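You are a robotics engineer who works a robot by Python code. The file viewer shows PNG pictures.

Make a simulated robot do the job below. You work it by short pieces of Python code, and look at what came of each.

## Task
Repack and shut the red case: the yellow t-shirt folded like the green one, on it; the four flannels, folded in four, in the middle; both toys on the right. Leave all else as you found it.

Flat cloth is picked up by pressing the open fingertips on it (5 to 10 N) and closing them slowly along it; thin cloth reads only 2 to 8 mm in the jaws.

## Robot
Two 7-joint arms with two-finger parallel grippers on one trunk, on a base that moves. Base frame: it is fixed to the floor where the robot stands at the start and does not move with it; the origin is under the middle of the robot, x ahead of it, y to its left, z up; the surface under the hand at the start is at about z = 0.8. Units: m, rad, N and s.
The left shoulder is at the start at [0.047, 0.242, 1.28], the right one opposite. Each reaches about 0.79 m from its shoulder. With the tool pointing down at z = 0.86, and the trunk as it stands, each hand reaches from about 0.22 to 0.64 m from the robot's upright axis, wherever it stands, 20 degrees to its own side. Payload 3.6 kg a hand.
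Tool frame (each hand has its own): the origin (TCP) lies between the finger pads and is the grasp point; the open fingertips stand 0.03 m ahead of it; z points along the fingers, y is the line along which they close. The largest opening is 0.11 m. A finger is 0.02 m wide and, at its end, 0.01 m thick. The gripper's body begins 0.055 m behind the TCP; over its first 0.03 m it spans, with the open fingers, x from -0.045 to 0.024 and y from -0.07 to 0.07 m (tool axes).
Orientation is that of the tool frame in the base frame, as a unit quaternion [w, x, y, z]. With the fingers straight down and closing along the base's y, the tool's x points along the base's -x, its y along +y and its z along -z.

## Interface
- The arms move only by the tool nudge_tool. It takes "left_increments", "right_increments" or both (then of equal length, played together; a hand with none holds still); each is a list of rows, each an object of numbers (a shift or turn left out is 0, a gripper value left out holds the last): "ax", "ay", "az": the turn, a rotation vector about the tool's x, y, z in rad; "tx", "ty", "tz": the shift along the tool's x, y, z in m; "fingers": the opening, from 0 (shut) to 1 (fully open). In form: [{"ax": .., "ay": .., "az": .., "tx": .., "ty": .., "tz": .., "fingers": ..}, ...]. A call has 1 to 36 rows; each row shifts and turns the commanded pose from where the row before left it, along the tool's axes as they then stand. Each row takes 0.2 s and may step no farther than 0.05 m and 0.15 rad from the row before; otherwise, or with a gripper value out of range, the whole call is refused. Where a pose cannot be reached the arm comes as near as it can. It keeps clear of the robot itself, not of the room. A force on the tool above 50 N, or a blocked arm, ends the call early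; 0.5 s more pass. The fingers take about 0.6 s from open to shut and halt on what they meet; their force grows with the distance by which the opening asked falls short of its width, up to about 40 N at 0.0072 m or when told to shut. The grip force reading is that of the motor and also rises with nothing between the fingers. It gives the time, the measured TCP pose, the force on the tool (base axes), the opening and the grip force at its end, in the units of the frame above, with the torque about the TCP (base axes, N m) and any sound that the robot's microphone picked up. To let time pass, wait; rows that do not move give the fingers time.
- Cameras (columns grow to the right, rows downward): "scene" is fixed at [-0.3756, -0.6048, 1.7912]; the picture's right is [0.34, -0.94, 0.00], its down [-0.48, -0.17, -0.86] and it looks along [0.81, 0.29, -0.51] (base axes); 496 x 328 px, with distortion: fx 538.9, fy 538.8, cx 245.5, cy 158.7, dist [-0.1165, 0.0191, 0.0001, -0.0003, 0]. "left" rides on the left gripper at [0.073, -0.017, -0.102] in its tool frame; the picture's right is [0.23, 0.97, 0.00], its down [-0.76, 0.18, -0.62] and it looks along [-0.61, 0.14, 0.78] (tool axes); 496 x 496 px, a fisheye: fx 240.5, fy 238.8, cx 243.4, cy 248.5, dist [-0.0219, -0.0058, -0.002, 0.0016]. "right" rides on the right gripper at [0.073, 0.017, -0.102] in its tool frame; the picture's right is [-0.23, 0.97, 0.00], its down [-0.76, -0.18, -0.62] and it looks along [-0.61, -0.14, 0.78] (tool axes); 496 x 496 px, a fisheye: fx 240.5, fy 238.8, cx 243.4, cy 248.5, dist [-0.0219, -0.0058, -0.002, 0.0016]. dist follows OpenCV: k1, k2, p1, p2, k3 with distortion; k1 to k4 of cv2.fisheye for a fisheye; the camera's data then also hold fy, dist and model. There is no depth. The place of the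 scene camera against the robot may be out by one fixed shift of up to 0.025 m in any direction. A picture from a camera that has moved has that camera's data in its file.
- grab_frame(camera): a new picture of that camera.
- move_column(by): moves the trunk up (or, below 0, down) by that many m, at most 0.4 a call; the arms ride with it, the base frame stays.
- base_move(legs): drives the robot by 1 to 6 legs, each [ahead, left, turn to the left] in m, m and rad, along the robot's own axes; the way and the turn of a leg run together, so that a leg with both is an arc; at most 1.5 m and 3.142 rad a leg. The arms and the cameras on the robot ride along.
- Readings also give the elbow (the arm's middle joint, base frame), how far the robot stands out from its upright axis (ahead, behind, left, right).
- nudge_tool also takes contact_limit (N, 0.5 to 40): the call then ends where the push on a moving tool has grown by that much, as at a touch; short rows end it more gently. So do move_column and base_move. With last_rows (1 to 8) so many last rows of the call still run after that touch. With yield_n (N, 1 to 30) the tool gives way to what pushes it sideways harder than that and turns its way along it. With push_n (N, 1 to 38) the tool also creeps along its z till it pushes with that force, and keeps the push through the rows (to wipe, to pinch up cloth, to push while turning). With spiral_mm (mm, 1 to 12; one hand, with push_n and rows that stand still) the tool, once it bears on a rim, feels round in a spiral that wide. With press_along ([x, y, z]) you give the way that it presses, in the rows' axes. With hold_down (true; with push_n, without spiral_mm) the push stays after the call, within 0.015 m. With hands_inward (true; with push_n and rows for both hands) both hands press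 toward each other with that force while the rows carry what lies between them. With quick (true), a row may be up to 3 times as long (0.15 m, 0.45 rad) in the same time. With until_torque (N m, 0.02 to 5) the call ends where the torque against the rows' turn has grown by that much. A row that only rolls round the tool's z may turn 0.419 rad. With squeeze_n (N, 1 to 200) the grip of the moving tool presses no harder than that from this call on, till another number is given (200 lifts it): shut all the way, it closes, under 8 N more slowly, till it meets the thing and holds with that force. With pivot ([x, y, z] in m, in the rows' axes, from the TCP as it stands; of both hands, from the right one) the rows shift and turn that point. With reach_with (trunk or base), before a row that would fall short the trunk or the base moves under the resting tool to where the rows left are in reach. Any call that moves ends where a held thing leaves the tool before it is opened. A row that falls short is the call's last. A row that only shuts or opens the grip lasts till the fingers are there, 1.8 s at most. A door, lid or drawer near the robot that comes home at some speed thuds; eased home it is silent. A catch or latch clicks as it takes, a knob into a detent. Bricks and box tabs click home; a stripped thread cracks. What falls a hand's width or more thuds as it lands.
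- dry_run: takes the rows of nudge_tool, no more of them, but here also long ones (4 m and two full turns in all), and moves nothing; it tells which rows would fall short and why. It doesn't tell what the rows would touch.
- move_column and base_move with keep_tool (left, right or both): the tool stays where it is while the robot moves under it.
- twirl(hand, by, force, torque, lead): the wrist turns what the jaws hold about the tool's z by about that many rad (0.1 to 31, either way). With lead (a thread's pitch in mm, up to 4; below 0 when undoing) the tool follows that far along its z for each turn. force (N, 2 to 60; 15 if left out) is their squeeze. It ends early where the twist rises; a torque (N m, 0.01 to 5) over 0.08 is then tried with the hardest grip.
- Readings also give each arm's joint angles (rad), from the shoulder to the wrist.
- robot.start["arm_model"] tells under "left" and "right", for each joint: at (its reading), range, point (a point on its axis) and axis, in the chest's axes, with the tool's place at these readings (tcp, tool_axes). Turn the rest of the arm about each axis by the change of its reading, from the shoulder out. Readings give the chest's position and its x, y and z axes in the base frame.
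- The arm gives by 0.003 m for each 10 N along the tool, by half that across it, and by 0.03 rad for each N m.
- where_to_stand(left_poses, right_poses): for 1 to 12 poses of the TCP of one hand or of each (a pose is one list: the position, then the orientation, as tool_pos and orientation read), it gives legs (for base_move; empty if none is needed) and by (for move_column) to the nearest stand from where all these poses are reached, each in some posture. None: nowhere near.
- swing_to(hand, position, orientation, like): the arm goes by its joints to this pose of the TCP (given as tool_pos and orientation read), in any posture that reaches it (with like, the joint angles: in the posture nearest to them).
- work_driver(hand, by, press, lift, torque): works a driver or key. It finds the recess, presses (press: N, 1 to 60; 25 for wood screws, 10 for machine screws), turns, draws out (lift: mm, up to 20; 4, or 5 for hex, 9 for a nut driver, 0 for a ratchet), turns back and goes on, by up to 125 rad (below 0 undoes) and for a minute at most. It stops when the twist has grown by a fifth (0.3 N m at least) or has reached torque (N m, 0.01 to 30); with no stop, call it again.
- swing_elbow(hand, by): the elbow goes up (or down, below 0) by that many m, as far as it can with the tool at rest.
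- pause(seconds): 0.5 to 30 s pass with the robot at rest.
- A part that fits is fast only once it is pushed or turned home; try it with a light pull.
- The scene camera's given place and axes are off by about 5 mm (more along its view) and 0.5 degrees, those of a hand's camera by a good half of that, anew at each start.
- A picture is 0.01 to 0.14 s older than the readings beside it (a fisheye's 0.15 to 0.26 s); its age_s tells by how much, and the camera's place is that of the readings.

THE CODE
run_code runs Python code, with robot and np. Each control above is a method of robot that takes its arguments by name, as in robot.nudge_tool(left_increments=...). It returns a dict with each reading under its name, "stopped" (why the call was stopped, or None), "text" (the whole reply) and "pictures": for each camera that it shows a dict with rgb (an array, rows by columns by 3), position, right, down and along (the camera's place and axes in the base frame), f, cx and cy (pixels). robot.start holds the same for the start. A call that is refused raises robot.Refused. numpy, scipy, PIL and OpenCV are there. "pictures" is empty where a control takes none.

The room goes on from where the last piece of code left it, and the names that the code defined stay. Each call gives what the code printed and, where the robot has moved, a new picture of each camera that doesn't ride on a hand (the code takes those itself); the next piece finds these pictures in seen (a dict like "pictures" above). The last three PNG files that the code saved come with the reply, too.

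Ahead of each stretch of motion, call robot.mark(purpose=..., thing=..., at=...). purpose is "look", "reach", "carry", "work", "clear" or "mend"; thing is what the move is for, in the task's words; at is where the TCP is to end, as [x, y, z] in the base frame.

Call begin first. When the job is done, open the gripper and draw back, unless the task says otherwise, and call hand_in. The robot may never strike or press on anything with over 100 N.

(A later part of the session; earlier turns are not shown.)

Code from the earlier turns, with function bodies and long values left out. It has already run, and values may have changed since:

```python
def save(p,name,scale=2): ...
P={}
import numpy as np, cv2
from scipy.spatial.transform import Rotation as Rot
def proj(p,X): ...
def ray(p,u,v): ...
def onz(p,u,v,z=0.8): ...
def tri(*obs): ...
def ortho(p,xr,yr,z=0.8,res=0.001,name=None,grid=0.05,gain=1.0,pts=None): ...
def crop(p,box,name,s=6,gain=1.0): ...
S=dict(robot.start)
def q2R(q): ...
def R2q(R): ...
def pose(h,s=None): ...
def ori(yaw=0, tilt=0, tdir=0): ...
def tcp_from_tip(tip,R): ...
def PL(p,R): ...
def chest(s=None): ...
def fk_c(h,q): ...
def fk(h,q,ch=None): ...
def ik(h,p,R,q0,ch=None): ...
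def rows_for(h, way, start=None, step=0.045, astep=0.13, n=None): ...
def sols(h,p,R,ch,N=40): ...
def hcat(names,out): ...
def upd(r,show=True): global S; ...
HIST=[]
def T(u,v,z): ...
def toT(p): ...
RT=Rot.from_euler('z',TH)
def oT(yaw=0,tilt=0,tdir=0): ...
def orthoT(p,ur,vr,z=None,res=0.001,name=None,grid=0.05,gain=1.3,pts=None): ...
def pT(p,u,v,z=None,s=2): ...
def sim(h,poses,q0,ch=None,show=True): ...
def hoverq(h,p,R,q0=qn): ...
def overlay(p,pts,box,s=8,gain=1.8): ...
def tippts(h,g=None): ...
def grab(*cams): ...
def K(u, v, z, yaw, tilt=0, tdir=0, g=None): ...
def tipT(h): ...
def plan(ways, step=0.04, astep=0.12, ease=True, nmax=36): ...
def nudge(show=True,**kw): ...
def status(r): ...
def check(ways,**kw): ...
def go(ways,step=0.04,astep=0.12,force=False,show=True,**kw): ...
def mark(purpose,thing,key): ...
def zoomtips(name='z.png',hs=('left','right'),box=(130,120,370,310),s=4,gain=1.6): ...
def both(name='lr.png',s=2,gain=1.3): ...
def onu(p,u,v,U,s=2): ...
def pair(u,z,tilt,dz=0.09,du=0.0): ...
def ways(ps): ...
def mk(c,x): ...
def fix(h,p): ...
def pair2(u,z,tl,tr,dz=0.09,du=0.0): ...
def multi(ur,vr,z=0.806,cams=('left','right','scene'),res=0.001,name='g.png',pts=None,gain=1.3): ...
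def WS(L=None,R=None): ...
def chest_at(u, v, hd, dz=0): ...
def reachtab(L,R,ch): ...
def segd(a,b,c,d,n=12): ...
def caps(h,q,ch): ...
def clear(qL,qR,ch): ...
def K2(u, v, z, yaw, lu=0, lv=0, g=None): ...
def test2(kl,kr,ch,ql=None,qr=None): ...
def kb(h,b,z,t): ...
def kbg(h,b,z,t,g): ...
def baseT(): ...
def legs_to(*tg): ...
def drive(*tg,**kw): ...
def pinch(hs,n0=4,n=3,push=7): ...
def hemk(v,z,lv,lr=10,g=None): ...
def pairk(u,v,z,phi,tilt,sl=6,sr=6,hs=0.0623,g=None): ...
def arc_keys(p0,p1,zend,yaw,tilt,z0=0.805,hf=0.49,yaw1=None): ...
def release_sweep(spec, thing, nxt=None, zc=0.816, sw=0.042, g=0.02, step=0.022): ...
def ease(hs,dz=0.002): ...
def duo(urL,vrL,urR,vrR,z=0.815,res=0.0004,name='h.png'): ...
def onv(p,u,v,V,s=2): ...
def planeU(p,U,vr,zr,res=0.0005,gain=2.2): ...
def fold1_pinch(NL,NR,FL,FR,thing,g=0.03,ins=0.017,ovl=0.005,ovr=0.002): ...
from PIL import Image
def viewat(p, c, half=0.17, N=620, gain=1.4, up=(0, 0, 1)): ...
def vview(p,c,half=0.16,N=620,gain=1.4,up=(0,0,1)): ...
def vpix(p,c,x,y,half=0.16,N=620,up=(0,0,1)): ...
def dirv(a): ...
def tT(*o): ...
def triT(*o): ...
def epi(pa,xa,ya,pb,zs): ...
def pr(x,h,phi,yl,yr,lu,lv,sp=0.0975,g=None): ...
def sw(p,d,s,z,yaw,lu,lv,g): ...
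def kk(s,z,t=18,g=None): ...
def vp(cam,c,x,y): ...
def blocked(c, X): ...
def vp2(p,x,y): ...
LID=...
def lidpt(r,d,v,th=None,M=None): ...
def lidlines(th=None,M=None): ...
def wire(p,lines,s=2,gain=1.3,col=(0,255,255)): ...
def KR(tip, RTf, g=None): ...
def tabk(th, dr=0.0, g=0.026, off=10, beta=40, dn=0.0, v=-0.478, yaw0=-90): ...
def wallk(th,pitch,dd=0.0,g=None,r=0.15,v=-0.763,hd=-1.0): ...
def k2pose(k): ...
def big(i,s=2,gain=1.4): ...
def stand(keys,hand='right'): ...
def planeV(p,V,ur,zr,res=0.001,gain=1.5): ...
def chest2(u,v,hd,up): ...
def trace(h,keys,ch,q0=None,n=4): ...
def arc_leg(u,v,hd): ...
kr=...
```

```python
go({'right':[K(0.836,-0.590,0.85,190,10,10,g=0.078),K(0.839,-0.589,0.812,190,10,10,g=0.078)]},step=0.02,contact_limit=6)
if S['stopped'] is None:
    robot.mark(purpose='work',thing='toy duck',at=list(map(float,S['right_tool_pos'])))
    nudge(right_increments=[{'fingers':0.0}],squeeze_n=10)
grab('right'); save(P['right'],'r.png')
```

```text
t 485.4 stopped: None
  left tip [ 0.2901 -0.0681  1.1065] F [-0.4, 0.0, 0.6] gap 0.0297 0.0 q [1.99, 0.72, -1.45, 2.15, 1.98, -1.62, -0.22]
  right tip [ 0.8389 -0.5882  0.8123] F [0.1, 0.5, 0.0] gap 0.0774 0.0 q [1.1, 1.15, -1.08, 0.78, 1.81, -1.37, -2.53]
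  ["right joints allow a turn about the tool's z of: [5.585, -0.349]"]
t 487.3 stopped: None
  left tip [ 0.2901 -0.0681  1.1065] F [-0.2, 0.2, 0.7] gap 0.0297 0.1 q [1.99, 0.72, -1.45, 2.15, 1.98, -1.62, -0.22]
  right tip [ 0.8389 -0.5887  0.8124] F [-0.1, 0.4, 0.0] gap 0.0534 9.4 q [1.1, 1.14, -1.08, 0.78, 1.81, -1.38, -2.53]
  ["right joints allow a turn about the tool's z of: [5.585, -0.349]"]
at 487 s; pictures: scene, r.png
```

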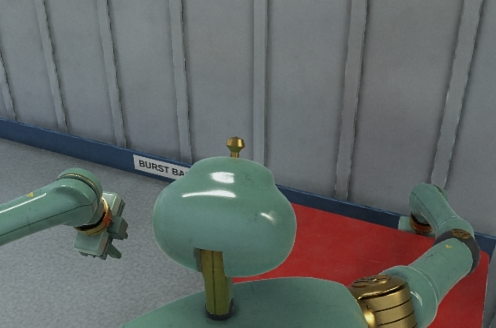

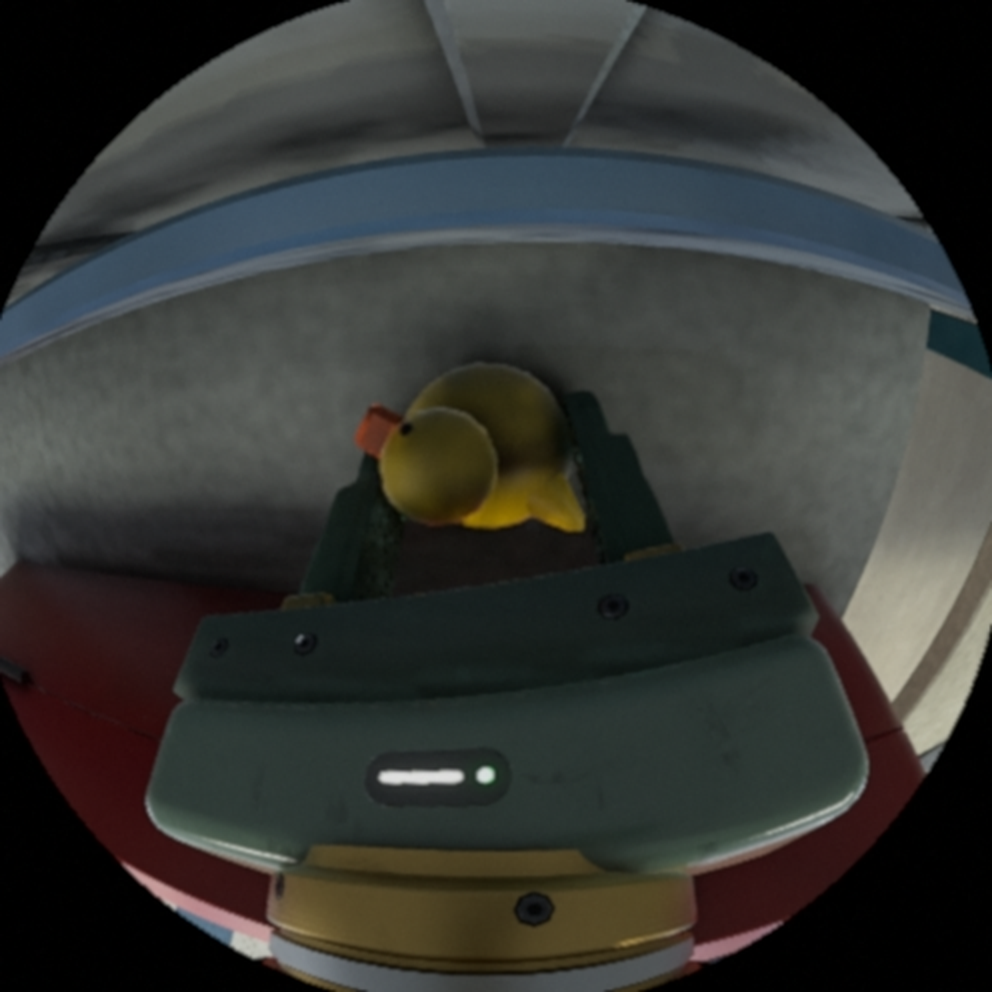

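```python
kr=[K(0.835,-0.589,0.88,190,10,10),K(0.825,-0.58,0.965,192,10,12),K(0.80,-0.455,1.0,205,10,25)]
robot.mark(purpose='carry',thing='toy duck',at=[float(x) for x in T(0.51,-0.89,1.03)])
go({'right':kr},step=0.04)
leg=arc_leg(-0.04,-0.345,0); print(leg)
r=robot.base_move(legs=[leg]); upd(r)
print(baseT(),tipT('left'),tipT('right'),r['stopped'])
grab('scene','left','right'); both()
```

```text
t 489.6 stopped: None
  left tip [ 0.2901 -0.0682  1.1067] F [-0.6, 0.2, 0.6] gap 0.0297 0.1 q [1.99, 0.72, -1.45, 2.15, 1.98, -1.62, -0.22]
  right tip [ 0.799  -0.4546  0.9994] F [0.1, 0.3, -0.5] gap 0.0534 9.1 q [1.48, 1.12, -1.04, 1.18, 1.96, -2.02, -2.12]
  ["right joints allow a turn about the tool's z of: [5.236, -0.873]"]
[-0.011917332482559178, 0.12969347116993088, -0.7889999999999999]
t 492.2 stopped: None
left [0.3947, -0.2878, 1.1322] F [-0.2, 0.7, 0.9] gap 0.0297 0.1 q [1.991, 0.717, -1.447, 2.149, 1.984, -1.62, -0.223]
right [0.4366, -0.934, 1.0288] F [0.2, 0.2, -0.4] gap 0.0534 9.1 q [1.482, 1.121, -1.042, 1.176, 1.962, -2.021, -2.124]
[-0.03828107 -0.34824171  0.17188734] [ 0.42851768 -0.26485127  1.10639173] [ 0.51300073 -0.89890138  0.99926368] None
at 492 s; pictures: scene, lr.png
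```

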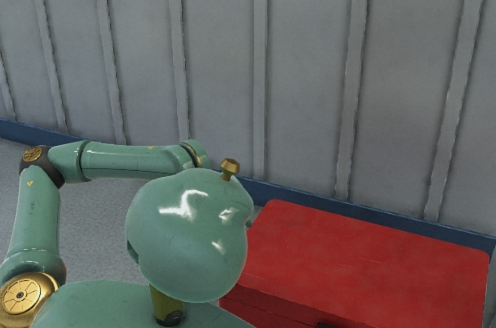

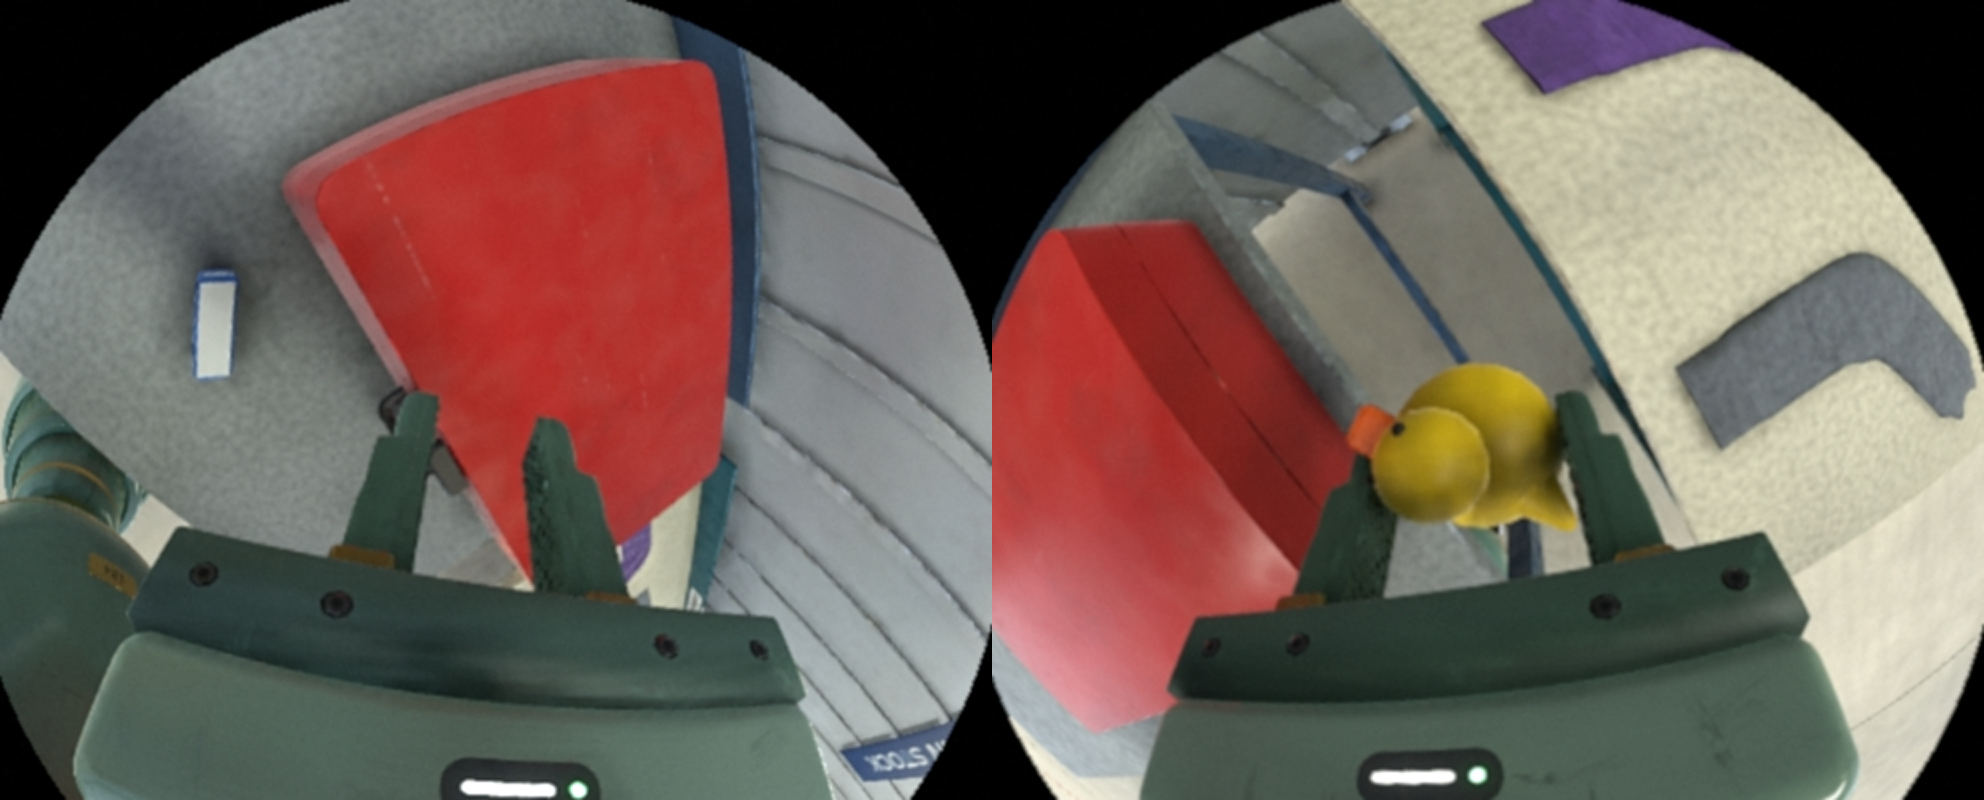

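```python
LID.update(ts=0.018,tt=0.009)
kl=[K(0.395,-0.41,1.0,-128,50,-38,g=0.03),tabk(0.5,dr=0.032,g=0.03,dn=-0.008)]
check({'left':kl+[tabk(0,dr=0.0,g=0.03,dn=-0.008)]+[tabk(t,dr=0.004,g=0.022) for t in (15,30,45,60)]},step=0.06,astep=0.2)
mark('reach','lid of the red case',tabk(0,dr=0.0,g=0.03,dn=-0.008))
go({'left':kl},step=0.035)
grab('left')
wire(P['left'],lidlines(0),s=4).crop((400,300,1500,1200)).save('w1.png')
```

```text
21 rows: left hand would fall short: row 21 (row 21: the arm is stretched; short by 0.009 m and 0.017 rad; no clear posture reaches the last pose from here; it does with the base 0.1 m ahead and 0.0 to the left; it does with the tool turned by [-0.192, -0.384, 0.297] rad about the base axes; with reach_with the robot looks for a place from which the rows are in reach)
t 495.6 stopped: None
  left tip [ 0.3878 -0.4769  0.9176] F [-0.7, 0.9, 1.4] gap 0.0297 0.1 q [1.25, 0.2, -1.94, 2.02, -0.08, -1.46, 0.55]
  right tip [ 0.5129 -0.899   0.9992] F [0.2, 0.3, -0.4] gap 0.0534 9.3 q [1.48, 1.12, -1.04, 1.18, 1.96, -2.02, -2.13]
  ["left joints allow a turn about the tool's z of: [4.538, -3.84]"]
at 496 s; pictures: scene, w1.png
```

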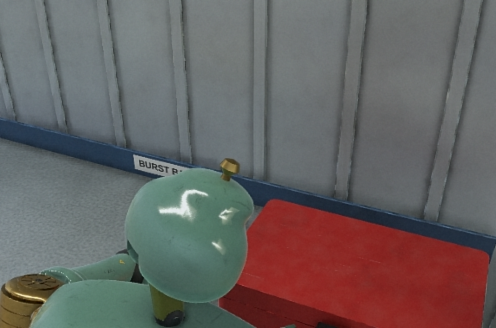

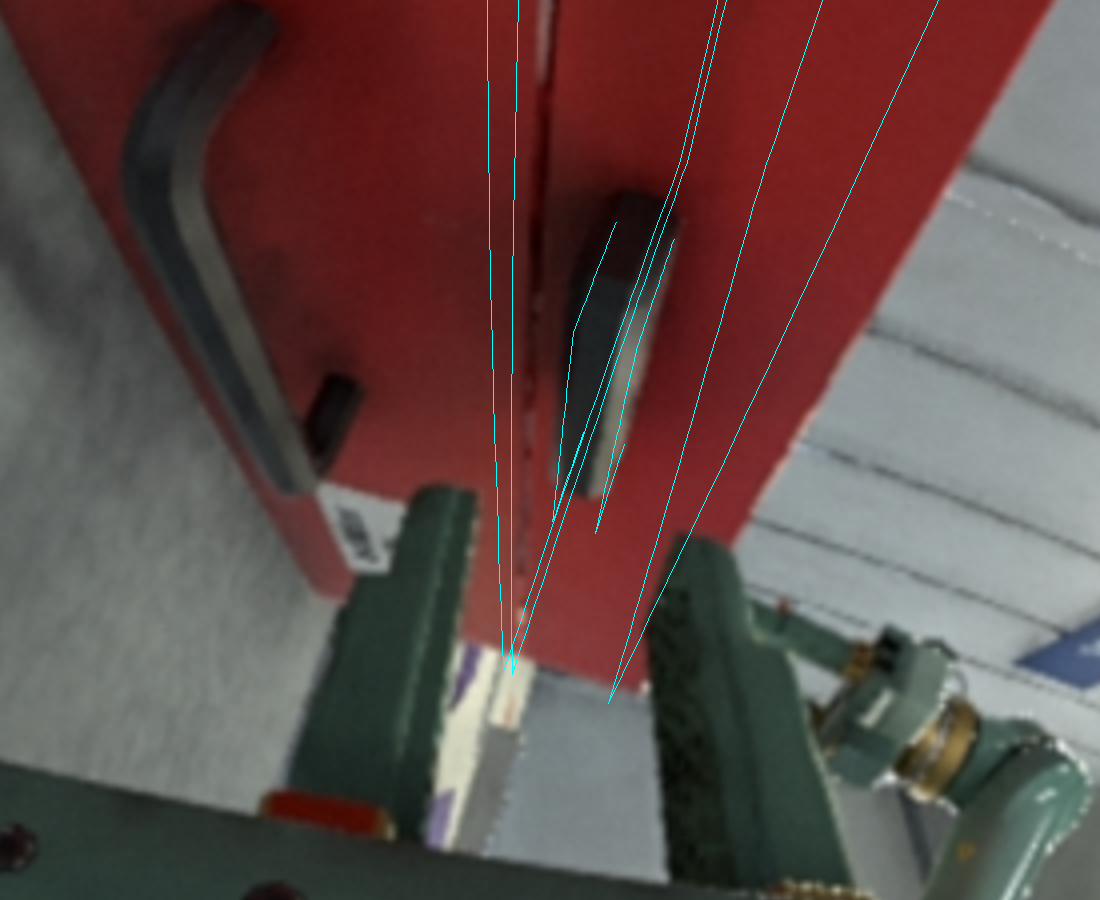

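```python
go({'left':[tabk(0,dr=-0.004,g=0.028,dn=-0.006)]},step=0.02,contact_limit=6)
F0=np.array(S['left_contact_force'])
mark('work','lid of the red case',tabk(55,dr=0.004,g=0.02))
go({'left':[tabk(0.5,dr=-0.004,g=0.02,dn=-0.002),tabk(2.5,dr=-0.004,g=0.02,dn=0.0)]},step=0.005,contact_limit=30)
print(np.array(S['left_contact_force'])-F0)
grab('left','right','scene'); both()
```

```text
t 497.5 stopped: None
  left tip [ 0.424  -0.4781  0.9157] F [-0.9, 0.4, 1.1] gap 0.0297 0.1 q [1.29, 0.21, -1.94, 1.92, -0.12, -1.33, 0.57]
  right tip [ 0.513  -0.8991  0.9992] F [0.2, 0.3, -0.4] gap 0.0534 9.1 q [1.48, 1.12, -1.04, 1.18, 1.96, -2.02, -2.13]
  ["left joints allow a turn about the tool's z of: [4.538, -3.84]"]
t 499.0 stopped: None
  left tip [ 0.4266 -0.4774  0.9297] F [1.6, 1.3, -9.7] gap 0.0219 5.2 q [1.34, 0.22, -1.91, 1.97, 0.0, -1.34, 0.55]
  right tip [ 0.5137 -0.8991  0.9989] F [0.3, 0.3, -0.4] gap 0.0534 8.9 q [1.48, 1.12, -1.04, 1.18, 1.96, -2.02, -2.12]
  ["left joints allow a turn about the tool's z of: [4.538, -3.491]"]
[  2.5   0.9 -10.8]
at 499 s; pictures: scene, lr.png
```

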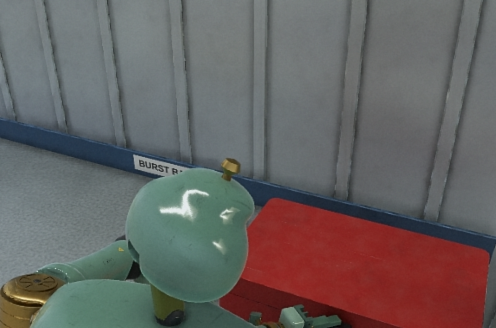

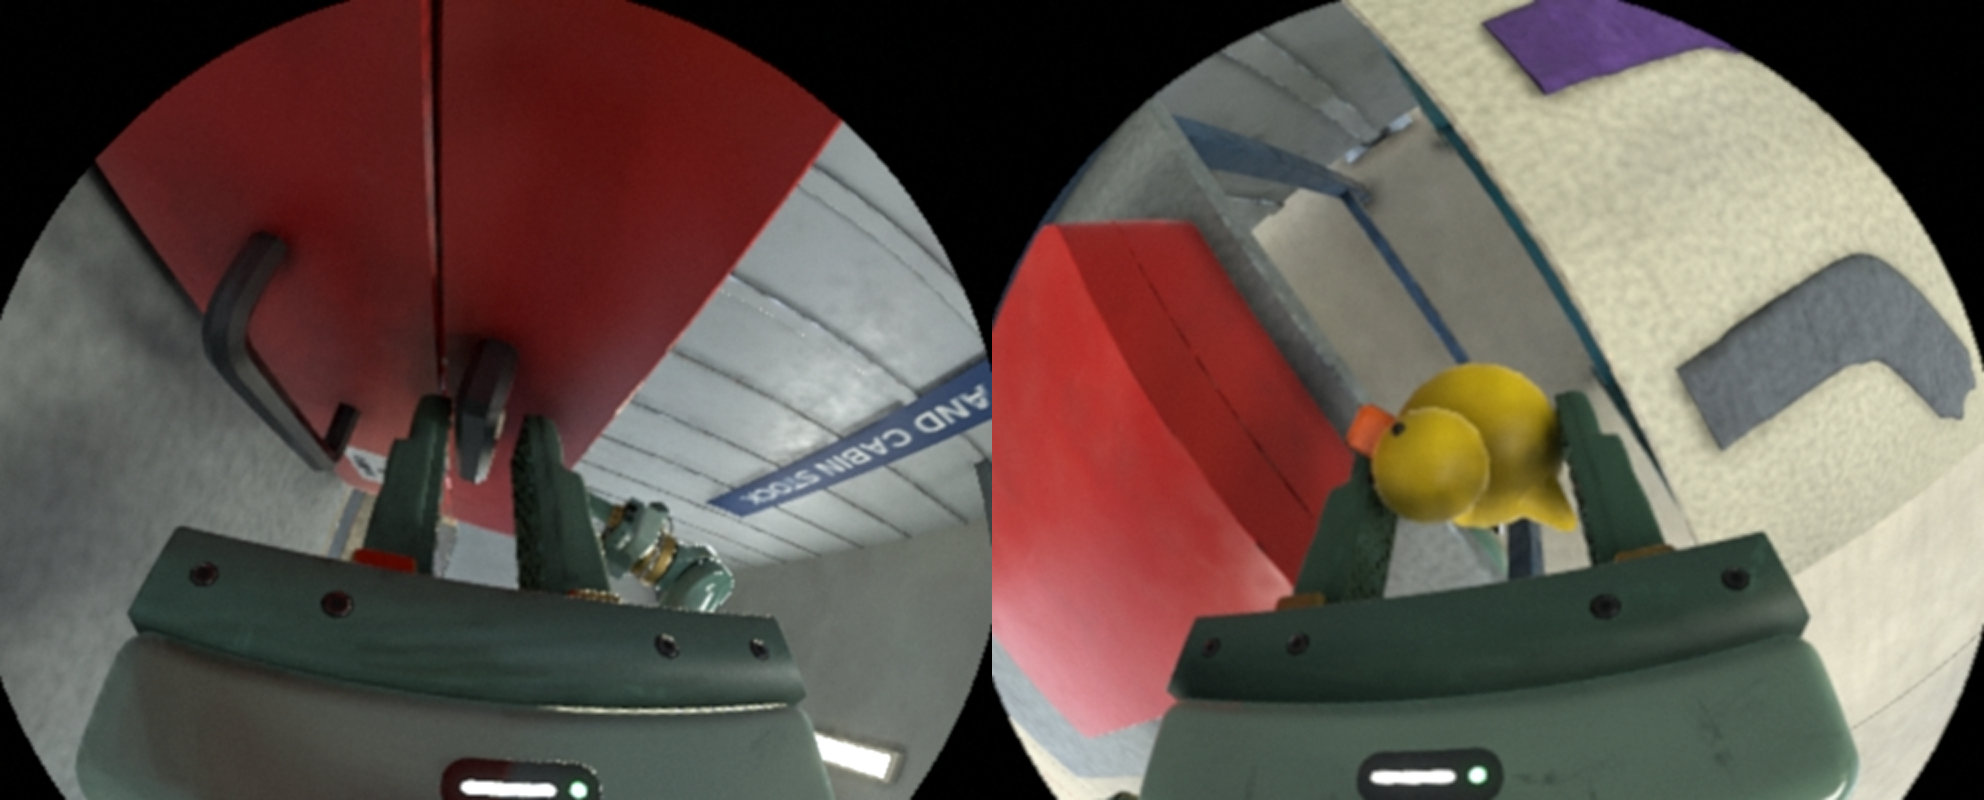

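```python
pl=[h[1] for h in HIST if h[0]=='left']; PH=pl[-2]
go({'left':[tabk(0,dr=-0.003,g=0.022,dn=-0.004)]},step=0.005)
grab('left')
def hl(u=0.402,z=0.848,va=-0.425,vb=-0.535,uw=0.436,r=0.005):
    L=[]
    for zz in (z+r,z-r):
        c=[np.array(x) for x in ((uw,va,zz),(u,va,zz),(u,vb,zz),(uw,vb,zz))]; L+=list(zip(c[:-1],c[1:]))
    return L
a=wire(PH,hl(),s=4).crop((400,250,1100,900)); b=wire(HIST[184][1],hl(),s=6).crop((2150,800,2650,1450)); c=wire(HIST[183][1],hl(),s=6).crop((1600,1000,2200,1650))
Image.fromarray(np.hstack([np.array(x) for x in (a,b,c)])).save('w1.png')
print(HIST[183][0])
```

```text
t 500.3 stopped: None
  left tip [ 0.4214 -0.4774  0.9152] F [-3.1, 4.1, -5.1] gap 0.0213 3.6 q [1.29, 0.21, -1.94, 1.92, -0.11, -1.35, 0.57]
  right tip [ 0.5129 -0.8987  0.9996] F [0.3, 0.4, -0.4] gap 0.0534 9.4 q [1.48, 1.12, -1.04, 1.18, 1.96, -2.02, -2.12]
  ["left joints allow a turn about the tool's z of: [4.538, -3.84]"]
left
at 500 s; pictures: scene, w1.png
```

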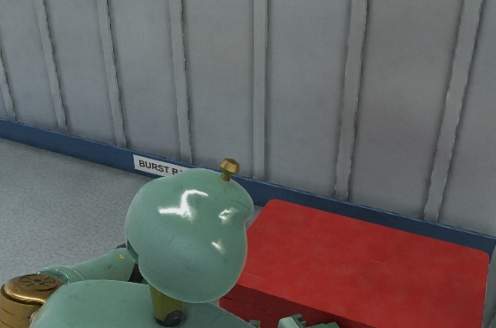

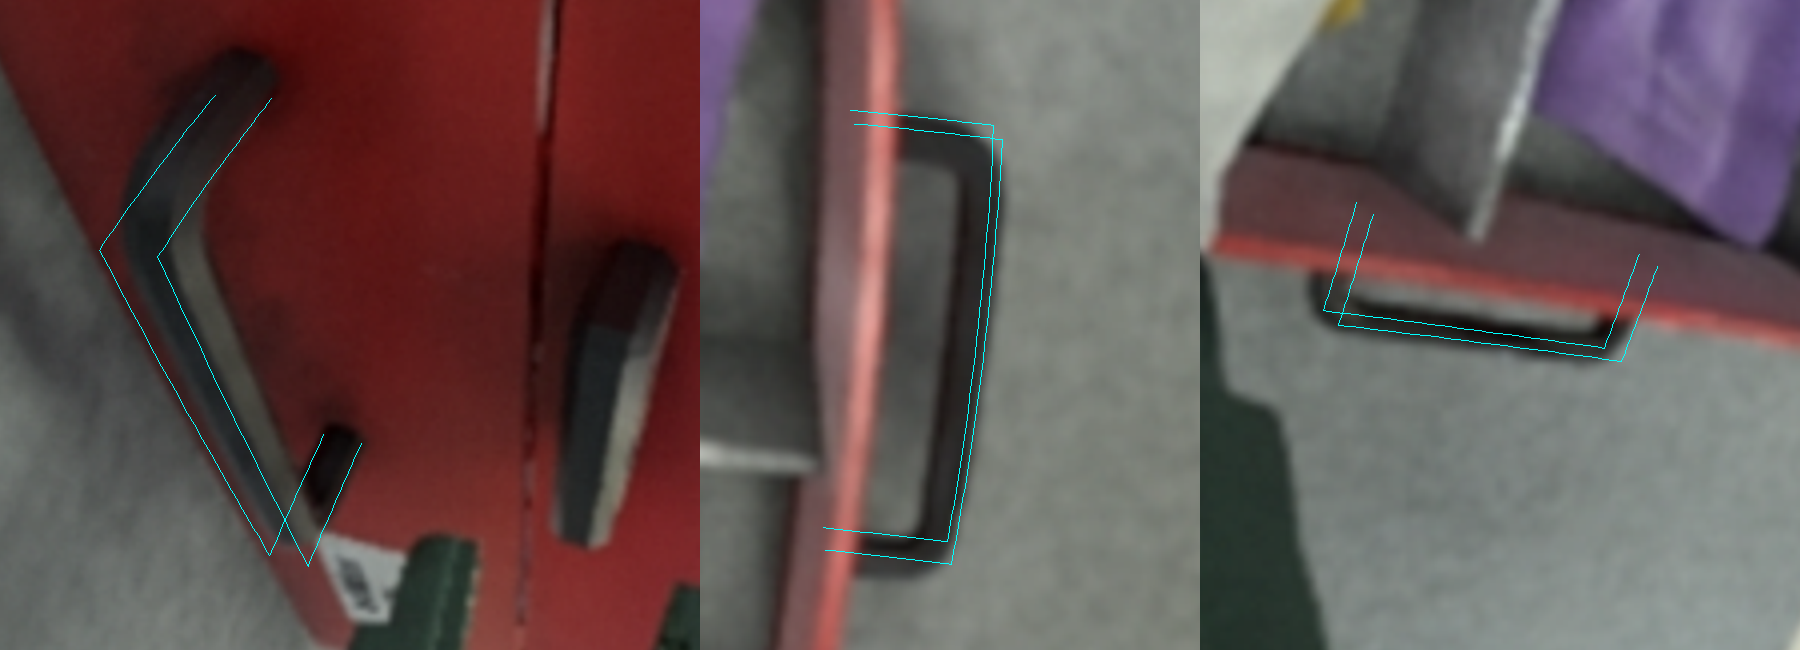

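```python
def Kt(u,z,g,tilt=80): return K(u,-0.478,z,-130,tilt,-40,g=g)
kl=[Kt(0.417,0.9115,0.024),Kt(0.392,0.911,0.024),Kt(0.388,0.892,0.014),Kt(0.40,0.883,0.012),Kt(0.4225,0.8815,0.012)]
check({'left':kl},step=0.02)
mark('mend','lid of the red case',kl[-1])
go({'left':kl[:4]},step=0.02,show=False)
go({'left':kl[4:]},step=0.012,contact_limit=6)
grab('left'); crop(P['left'],(80,90,340,300),'c1.png',s=5,gain=1.8)
```

```text
6 rows: every row is in reach
t 502.9 stopped: None
  left tip [ 0.4219 -0.4777  0.8814] F [-0.9, 0.7, 1.0] gap 0.0132 0.2 q [1.25, 0.19, -2.0, 1.83, -0.21, -1.31, 0.64]
  right tip [ 0.5129 -0.8992  0.9992] F [0.1, 0.3, -0.3] gap 0.0534 8.6 q [1.48, 1.12, -1.04, 1.18, 1.96, -2.02, -2.13]
  ["left joints allow a turn about the tool's z of: [4.363, -4.189]"]
at 503 s; pictures: scene, c1.png
```

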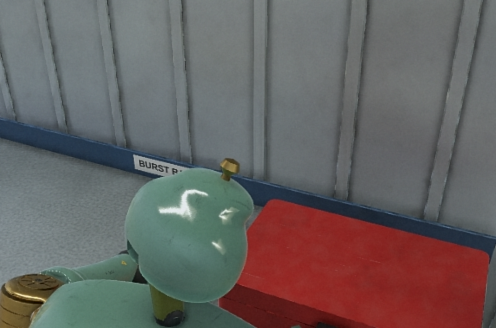

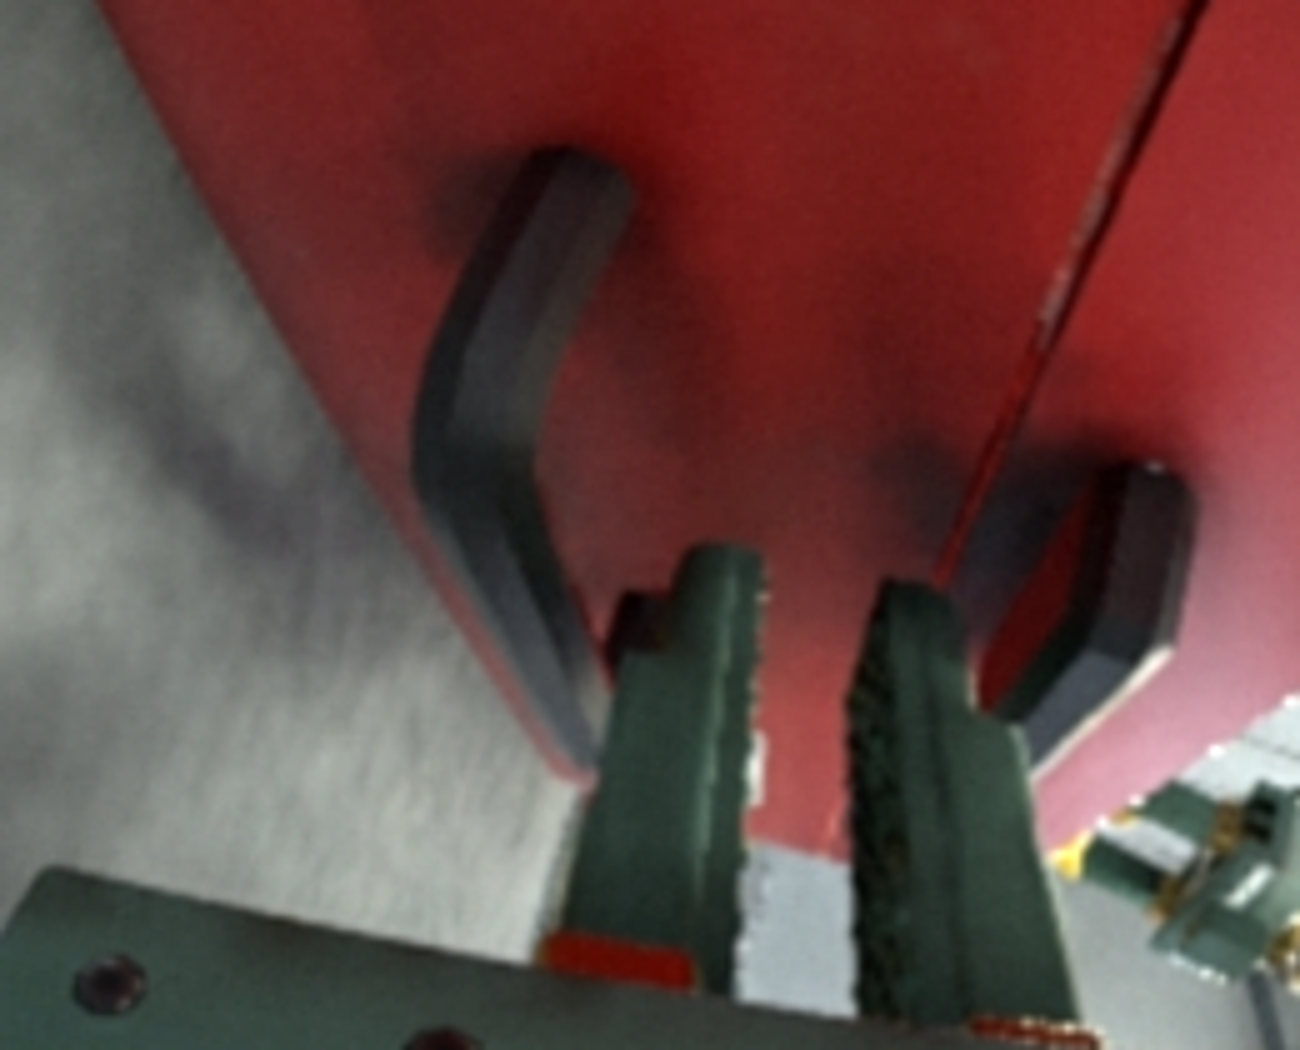

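```python
kl=[Kt(0.424,0.8805,0.024),Kt(0.4245,0.880,0.031),Kt(0.4245,0.882,0.036),Kt(0.4245,0.8845,0.041),Kt(0.4245,0.887,0.046),Kt(0.4245,0.889,0.05)]
mark('work','lid of the red case',kl[-1])
go({'left':kl},step=0.01)
grab('left','right'); both()
crop(P['left'],(80,90,340,300),'c1.png',s=5,gain=1.8)
```

```text
t 503.7 stopped: None
  left tip [ 0.423  -0.4784  0.8912] F [-4.4, 1.7, 5.1] gap 0.0489 0.0 q [1.26, 0.19, -1.98, 1.85, -0.18, -1.32, 0.62]
  right tip [ 0.5125 -0.8988  0.9993] F [0.2, 0.3, -0.5] gap 0.0534 9.0 q [1.48, 1.12, -1.04, 1.18, 1.96, -2.02, -2.13]
  ["left joints allow a turn about the tool's z of: [4.363, -4.014]"]
at 504 s; pictures: scene, lr.png, c1.png
```

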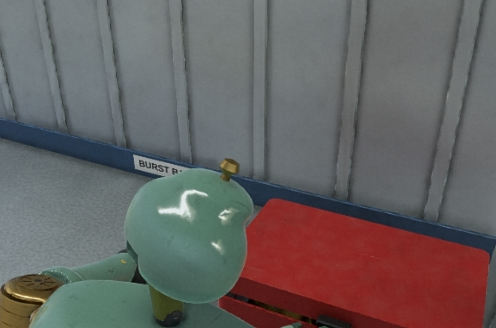

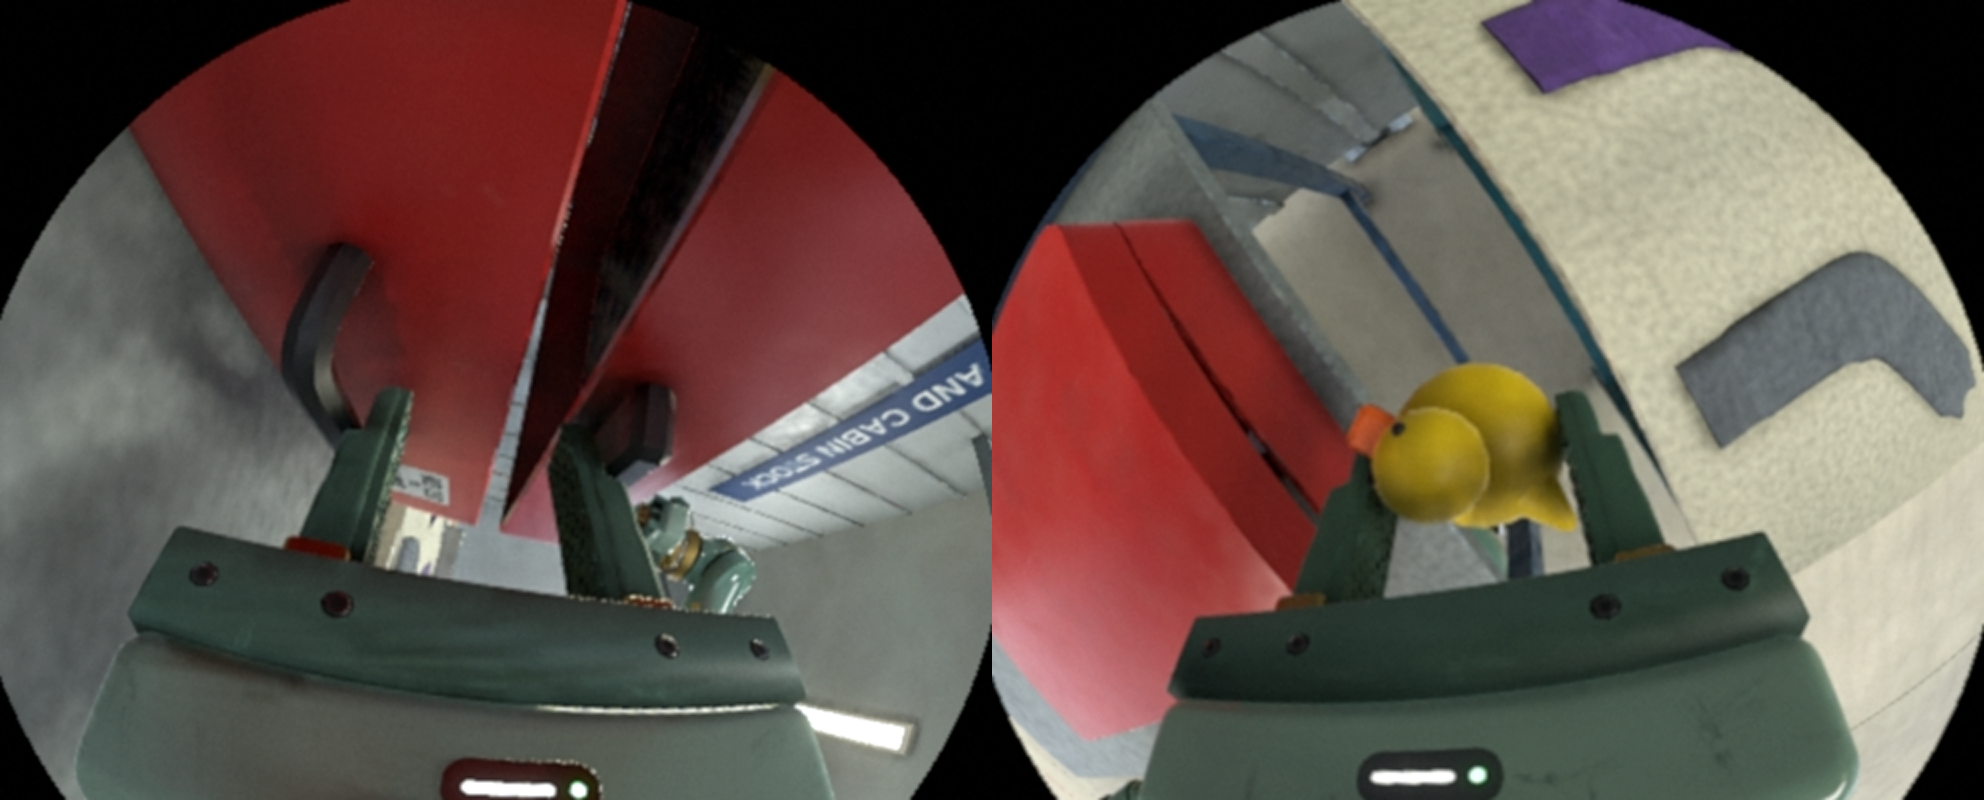

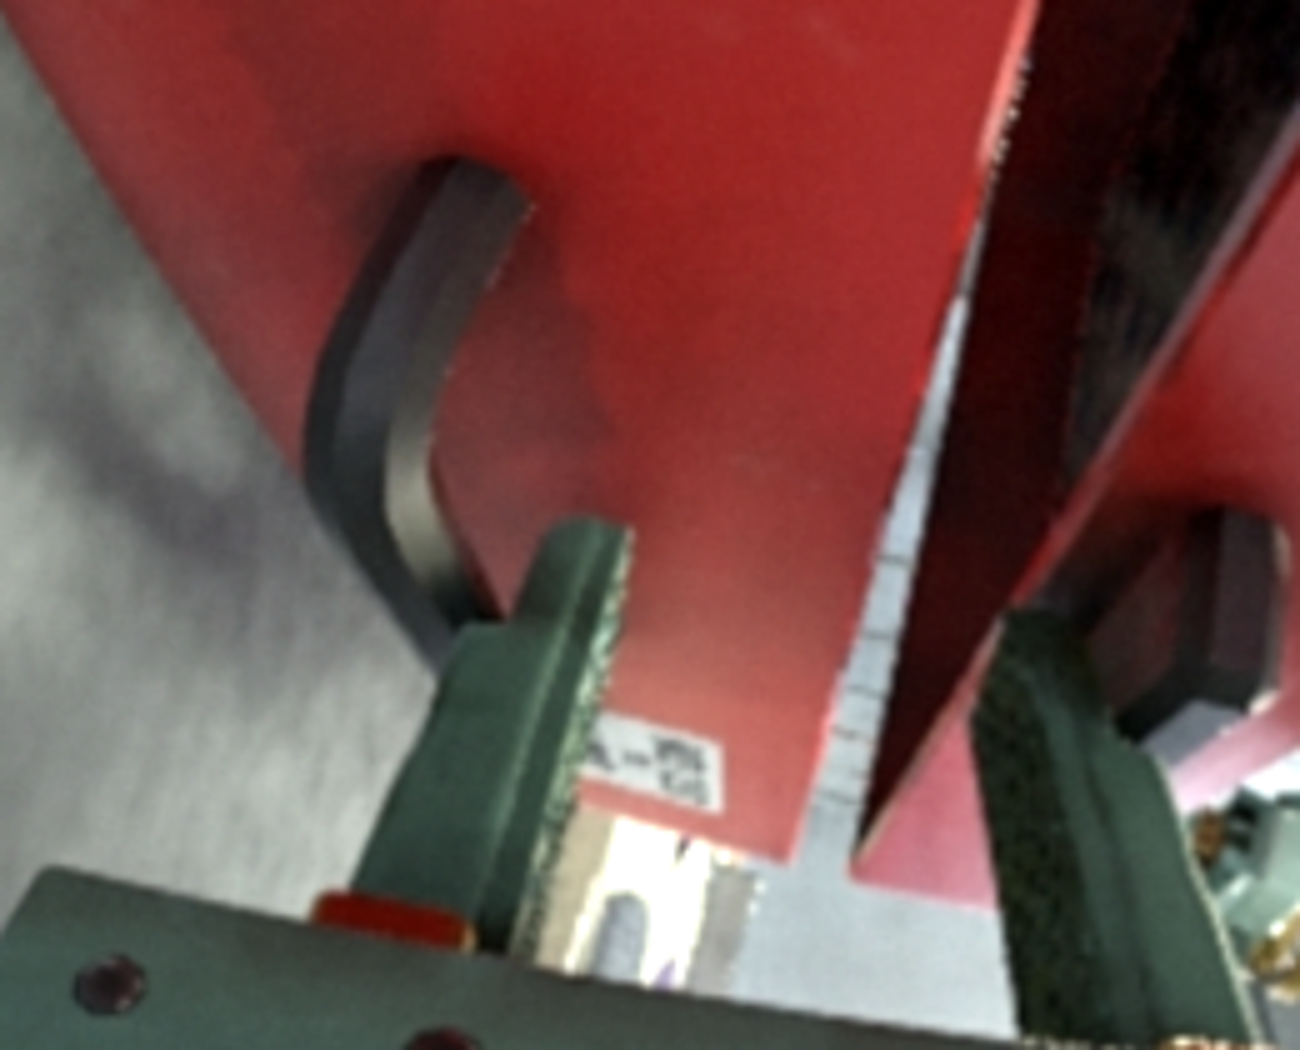

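```python
HG=np.array([0.769,0.897]); tip0=np.array([0.4235,-0.478,0.8905]); R0L=RT.inv()*oT(-130,80,-40); TH0=3.6
def ledge(th,g=0.049,dr=0.0):
    R=Rot.from_euler('y',th-TH0,degrees=True); h=np.array([HG[0],0,HG[1]])
    t=np.radians(th); er=np.array([-np.cos(t),0,np.sin(t)])
    tip=h+R.apply(tip0-h)+dr*er+np.array([np.sin(t),0,np.cos(t)])*(0.049-g)/2
    return KR(tip,R*R0L,g)
kl=[ledge(t) for t in (8,18,32,46,60)]
kr=[K(0.513,-0.897,0.995,156,10,-24),K(0.513,-0.893,0.985,150,11,-28),K(0.513,-0.888,0.975,142,13,-32),K(0.513,-0.88,0.96,132,15,-36),K(0.515,-0.865,0.945,122,16,-40)]
kr2=[K(0.525,-0.78,0.935,114,16,-45),K(0.55,-0.712,0.915,110,14,-55),K(0.585,-0.704,0.865,110,10,-70),K(0.595,-0.704,0.83,110,10,-70)]
check({'left':kl+[kl[-1]]*4,'right':kr+kr2},step=0.05,astep=0.2)
mark('work','lid of the red case',kl[-1])
go({'left':kl,'right':kr},step=0.022)
grab('scene','left','right'); both()
crop(P['left'],(150,130,350,300),'c1.png',s=5,gain=1.5)
```

```text
17 rows: every row is in reach
t 508.3 stopped: None
  left tip [ 0.5723 -0.4799  1.1835] F [-5.5, 0.6, 8.5] gap 0.0498 0.1 q [1.98, 0.03, -1.41, 0.98, 2.19, -1.28, -0.52]
  right tip [ 0.5154 -0.8645  0.9451] F [0.3, 0.3, -0.3] gap 0.0534 8.5 q [1.36, 1.15, -1.12, 1.42, 1.75, -1.8, -1.34]
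  ["left joints allow a turn about the tool's z of: [2.618, -3.84]", "right joints allow a turn about the tool's z of: [4.363, -1.571]"]
at 508 s; pictures: scene, lr.png, c1.png
```

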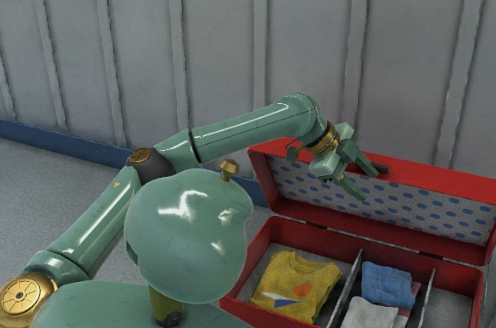

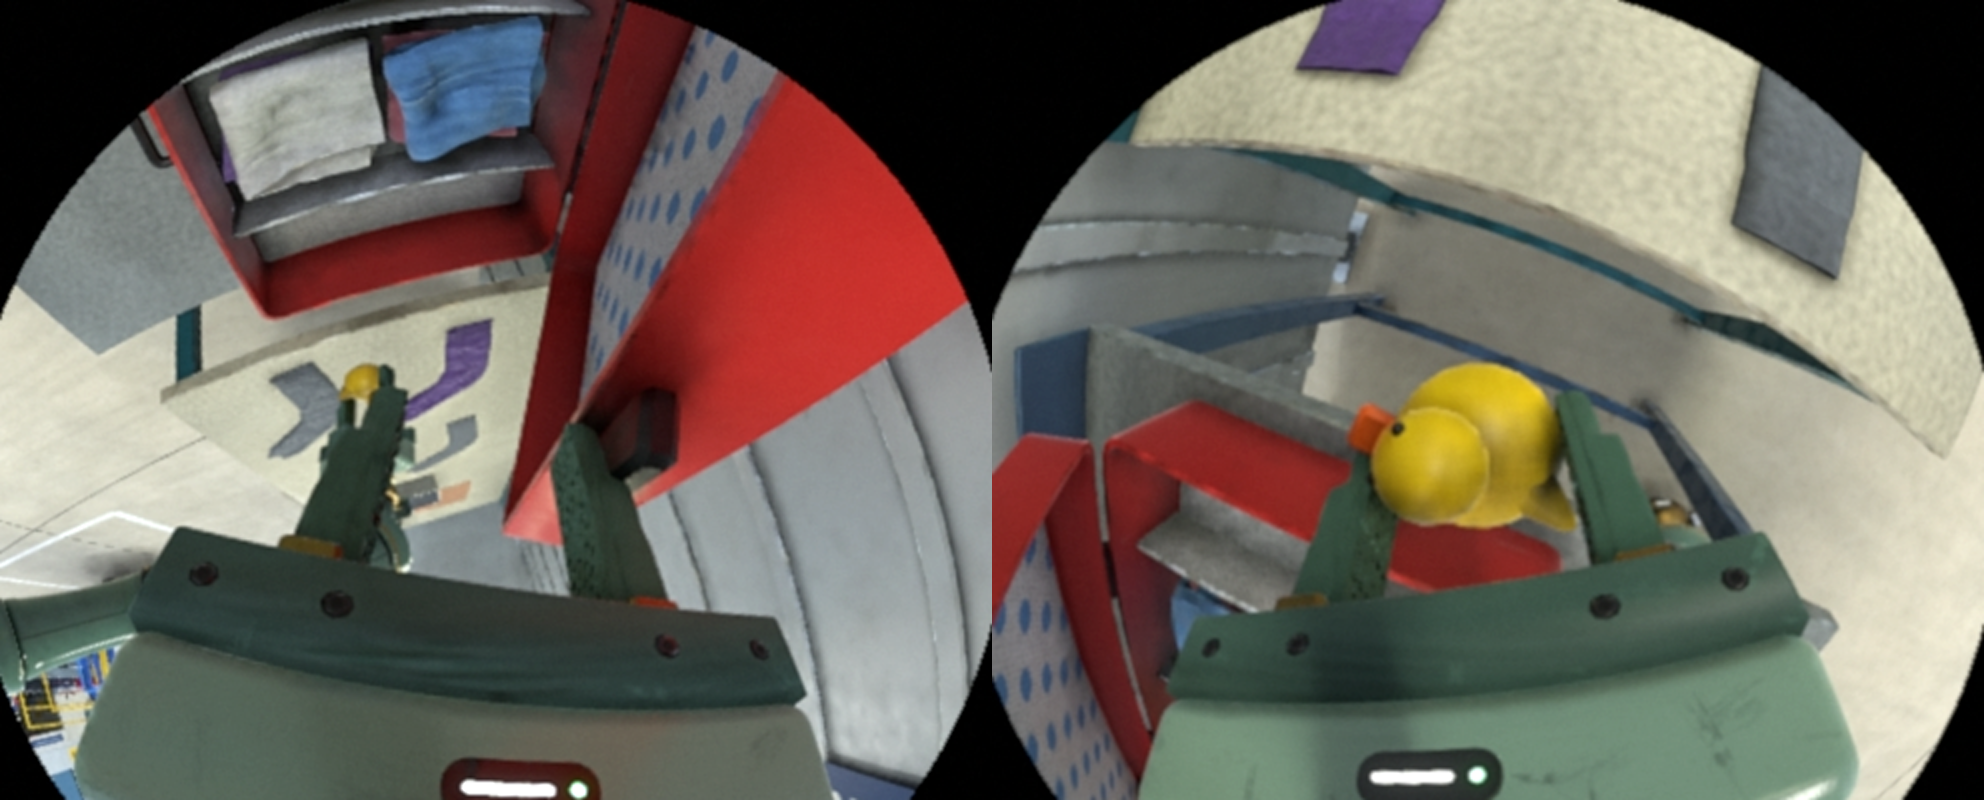

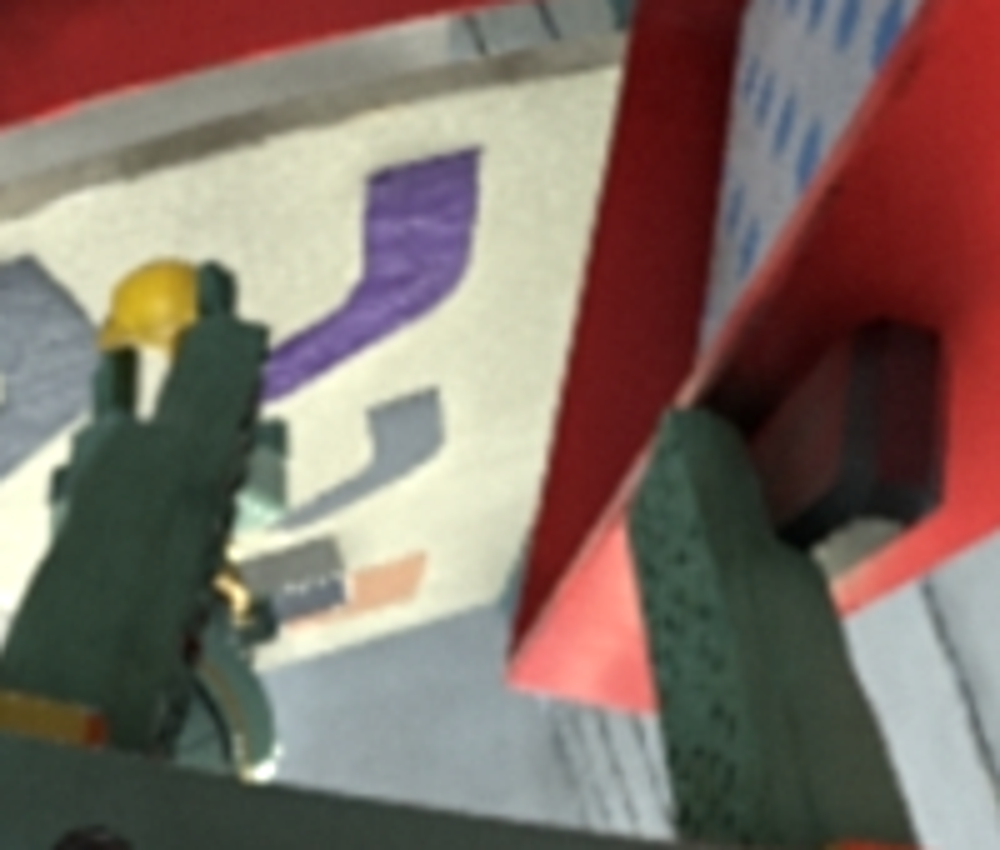

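```python
k=ledge(60,dr=0.0025)
mark('carry','toy duck',K(0.595,-0.704,0.817,110,10,-70))
go({'left':[k]*4,'right':kr2},step=0.03)
grab('left','right'); both()
orthoT(P['right'],(0.45,0.76),(-0.80,-0.60),z=0.86,res=0.0004,name='o1.png')
```

```text
t 510.8 stopped: None
  left tip [ 0.5716 -0.4795  1.1833] F [-4.9, -2.4, 7.8] gap 0.0498 0.0 q [1.98, 0.02, -1.41, 0.97, 2.2, -1.3, -0.52]
  right tip [ 0.5953 -0.7043  0.83  ] F [0.2, 0.2, -0.3] gap 0.0534 9.8 q [1.35, 0.55, -1.22, 0.88, 1.61, -1.78, -1.05]
  ["left joints allow a turn about the tool's z of: [2.618, -3.84]", "right joints allow a turn about the tool's z of: [4.014, -1.92]"]
at 511 s; pictures: scene, lr.png, o1.png
```

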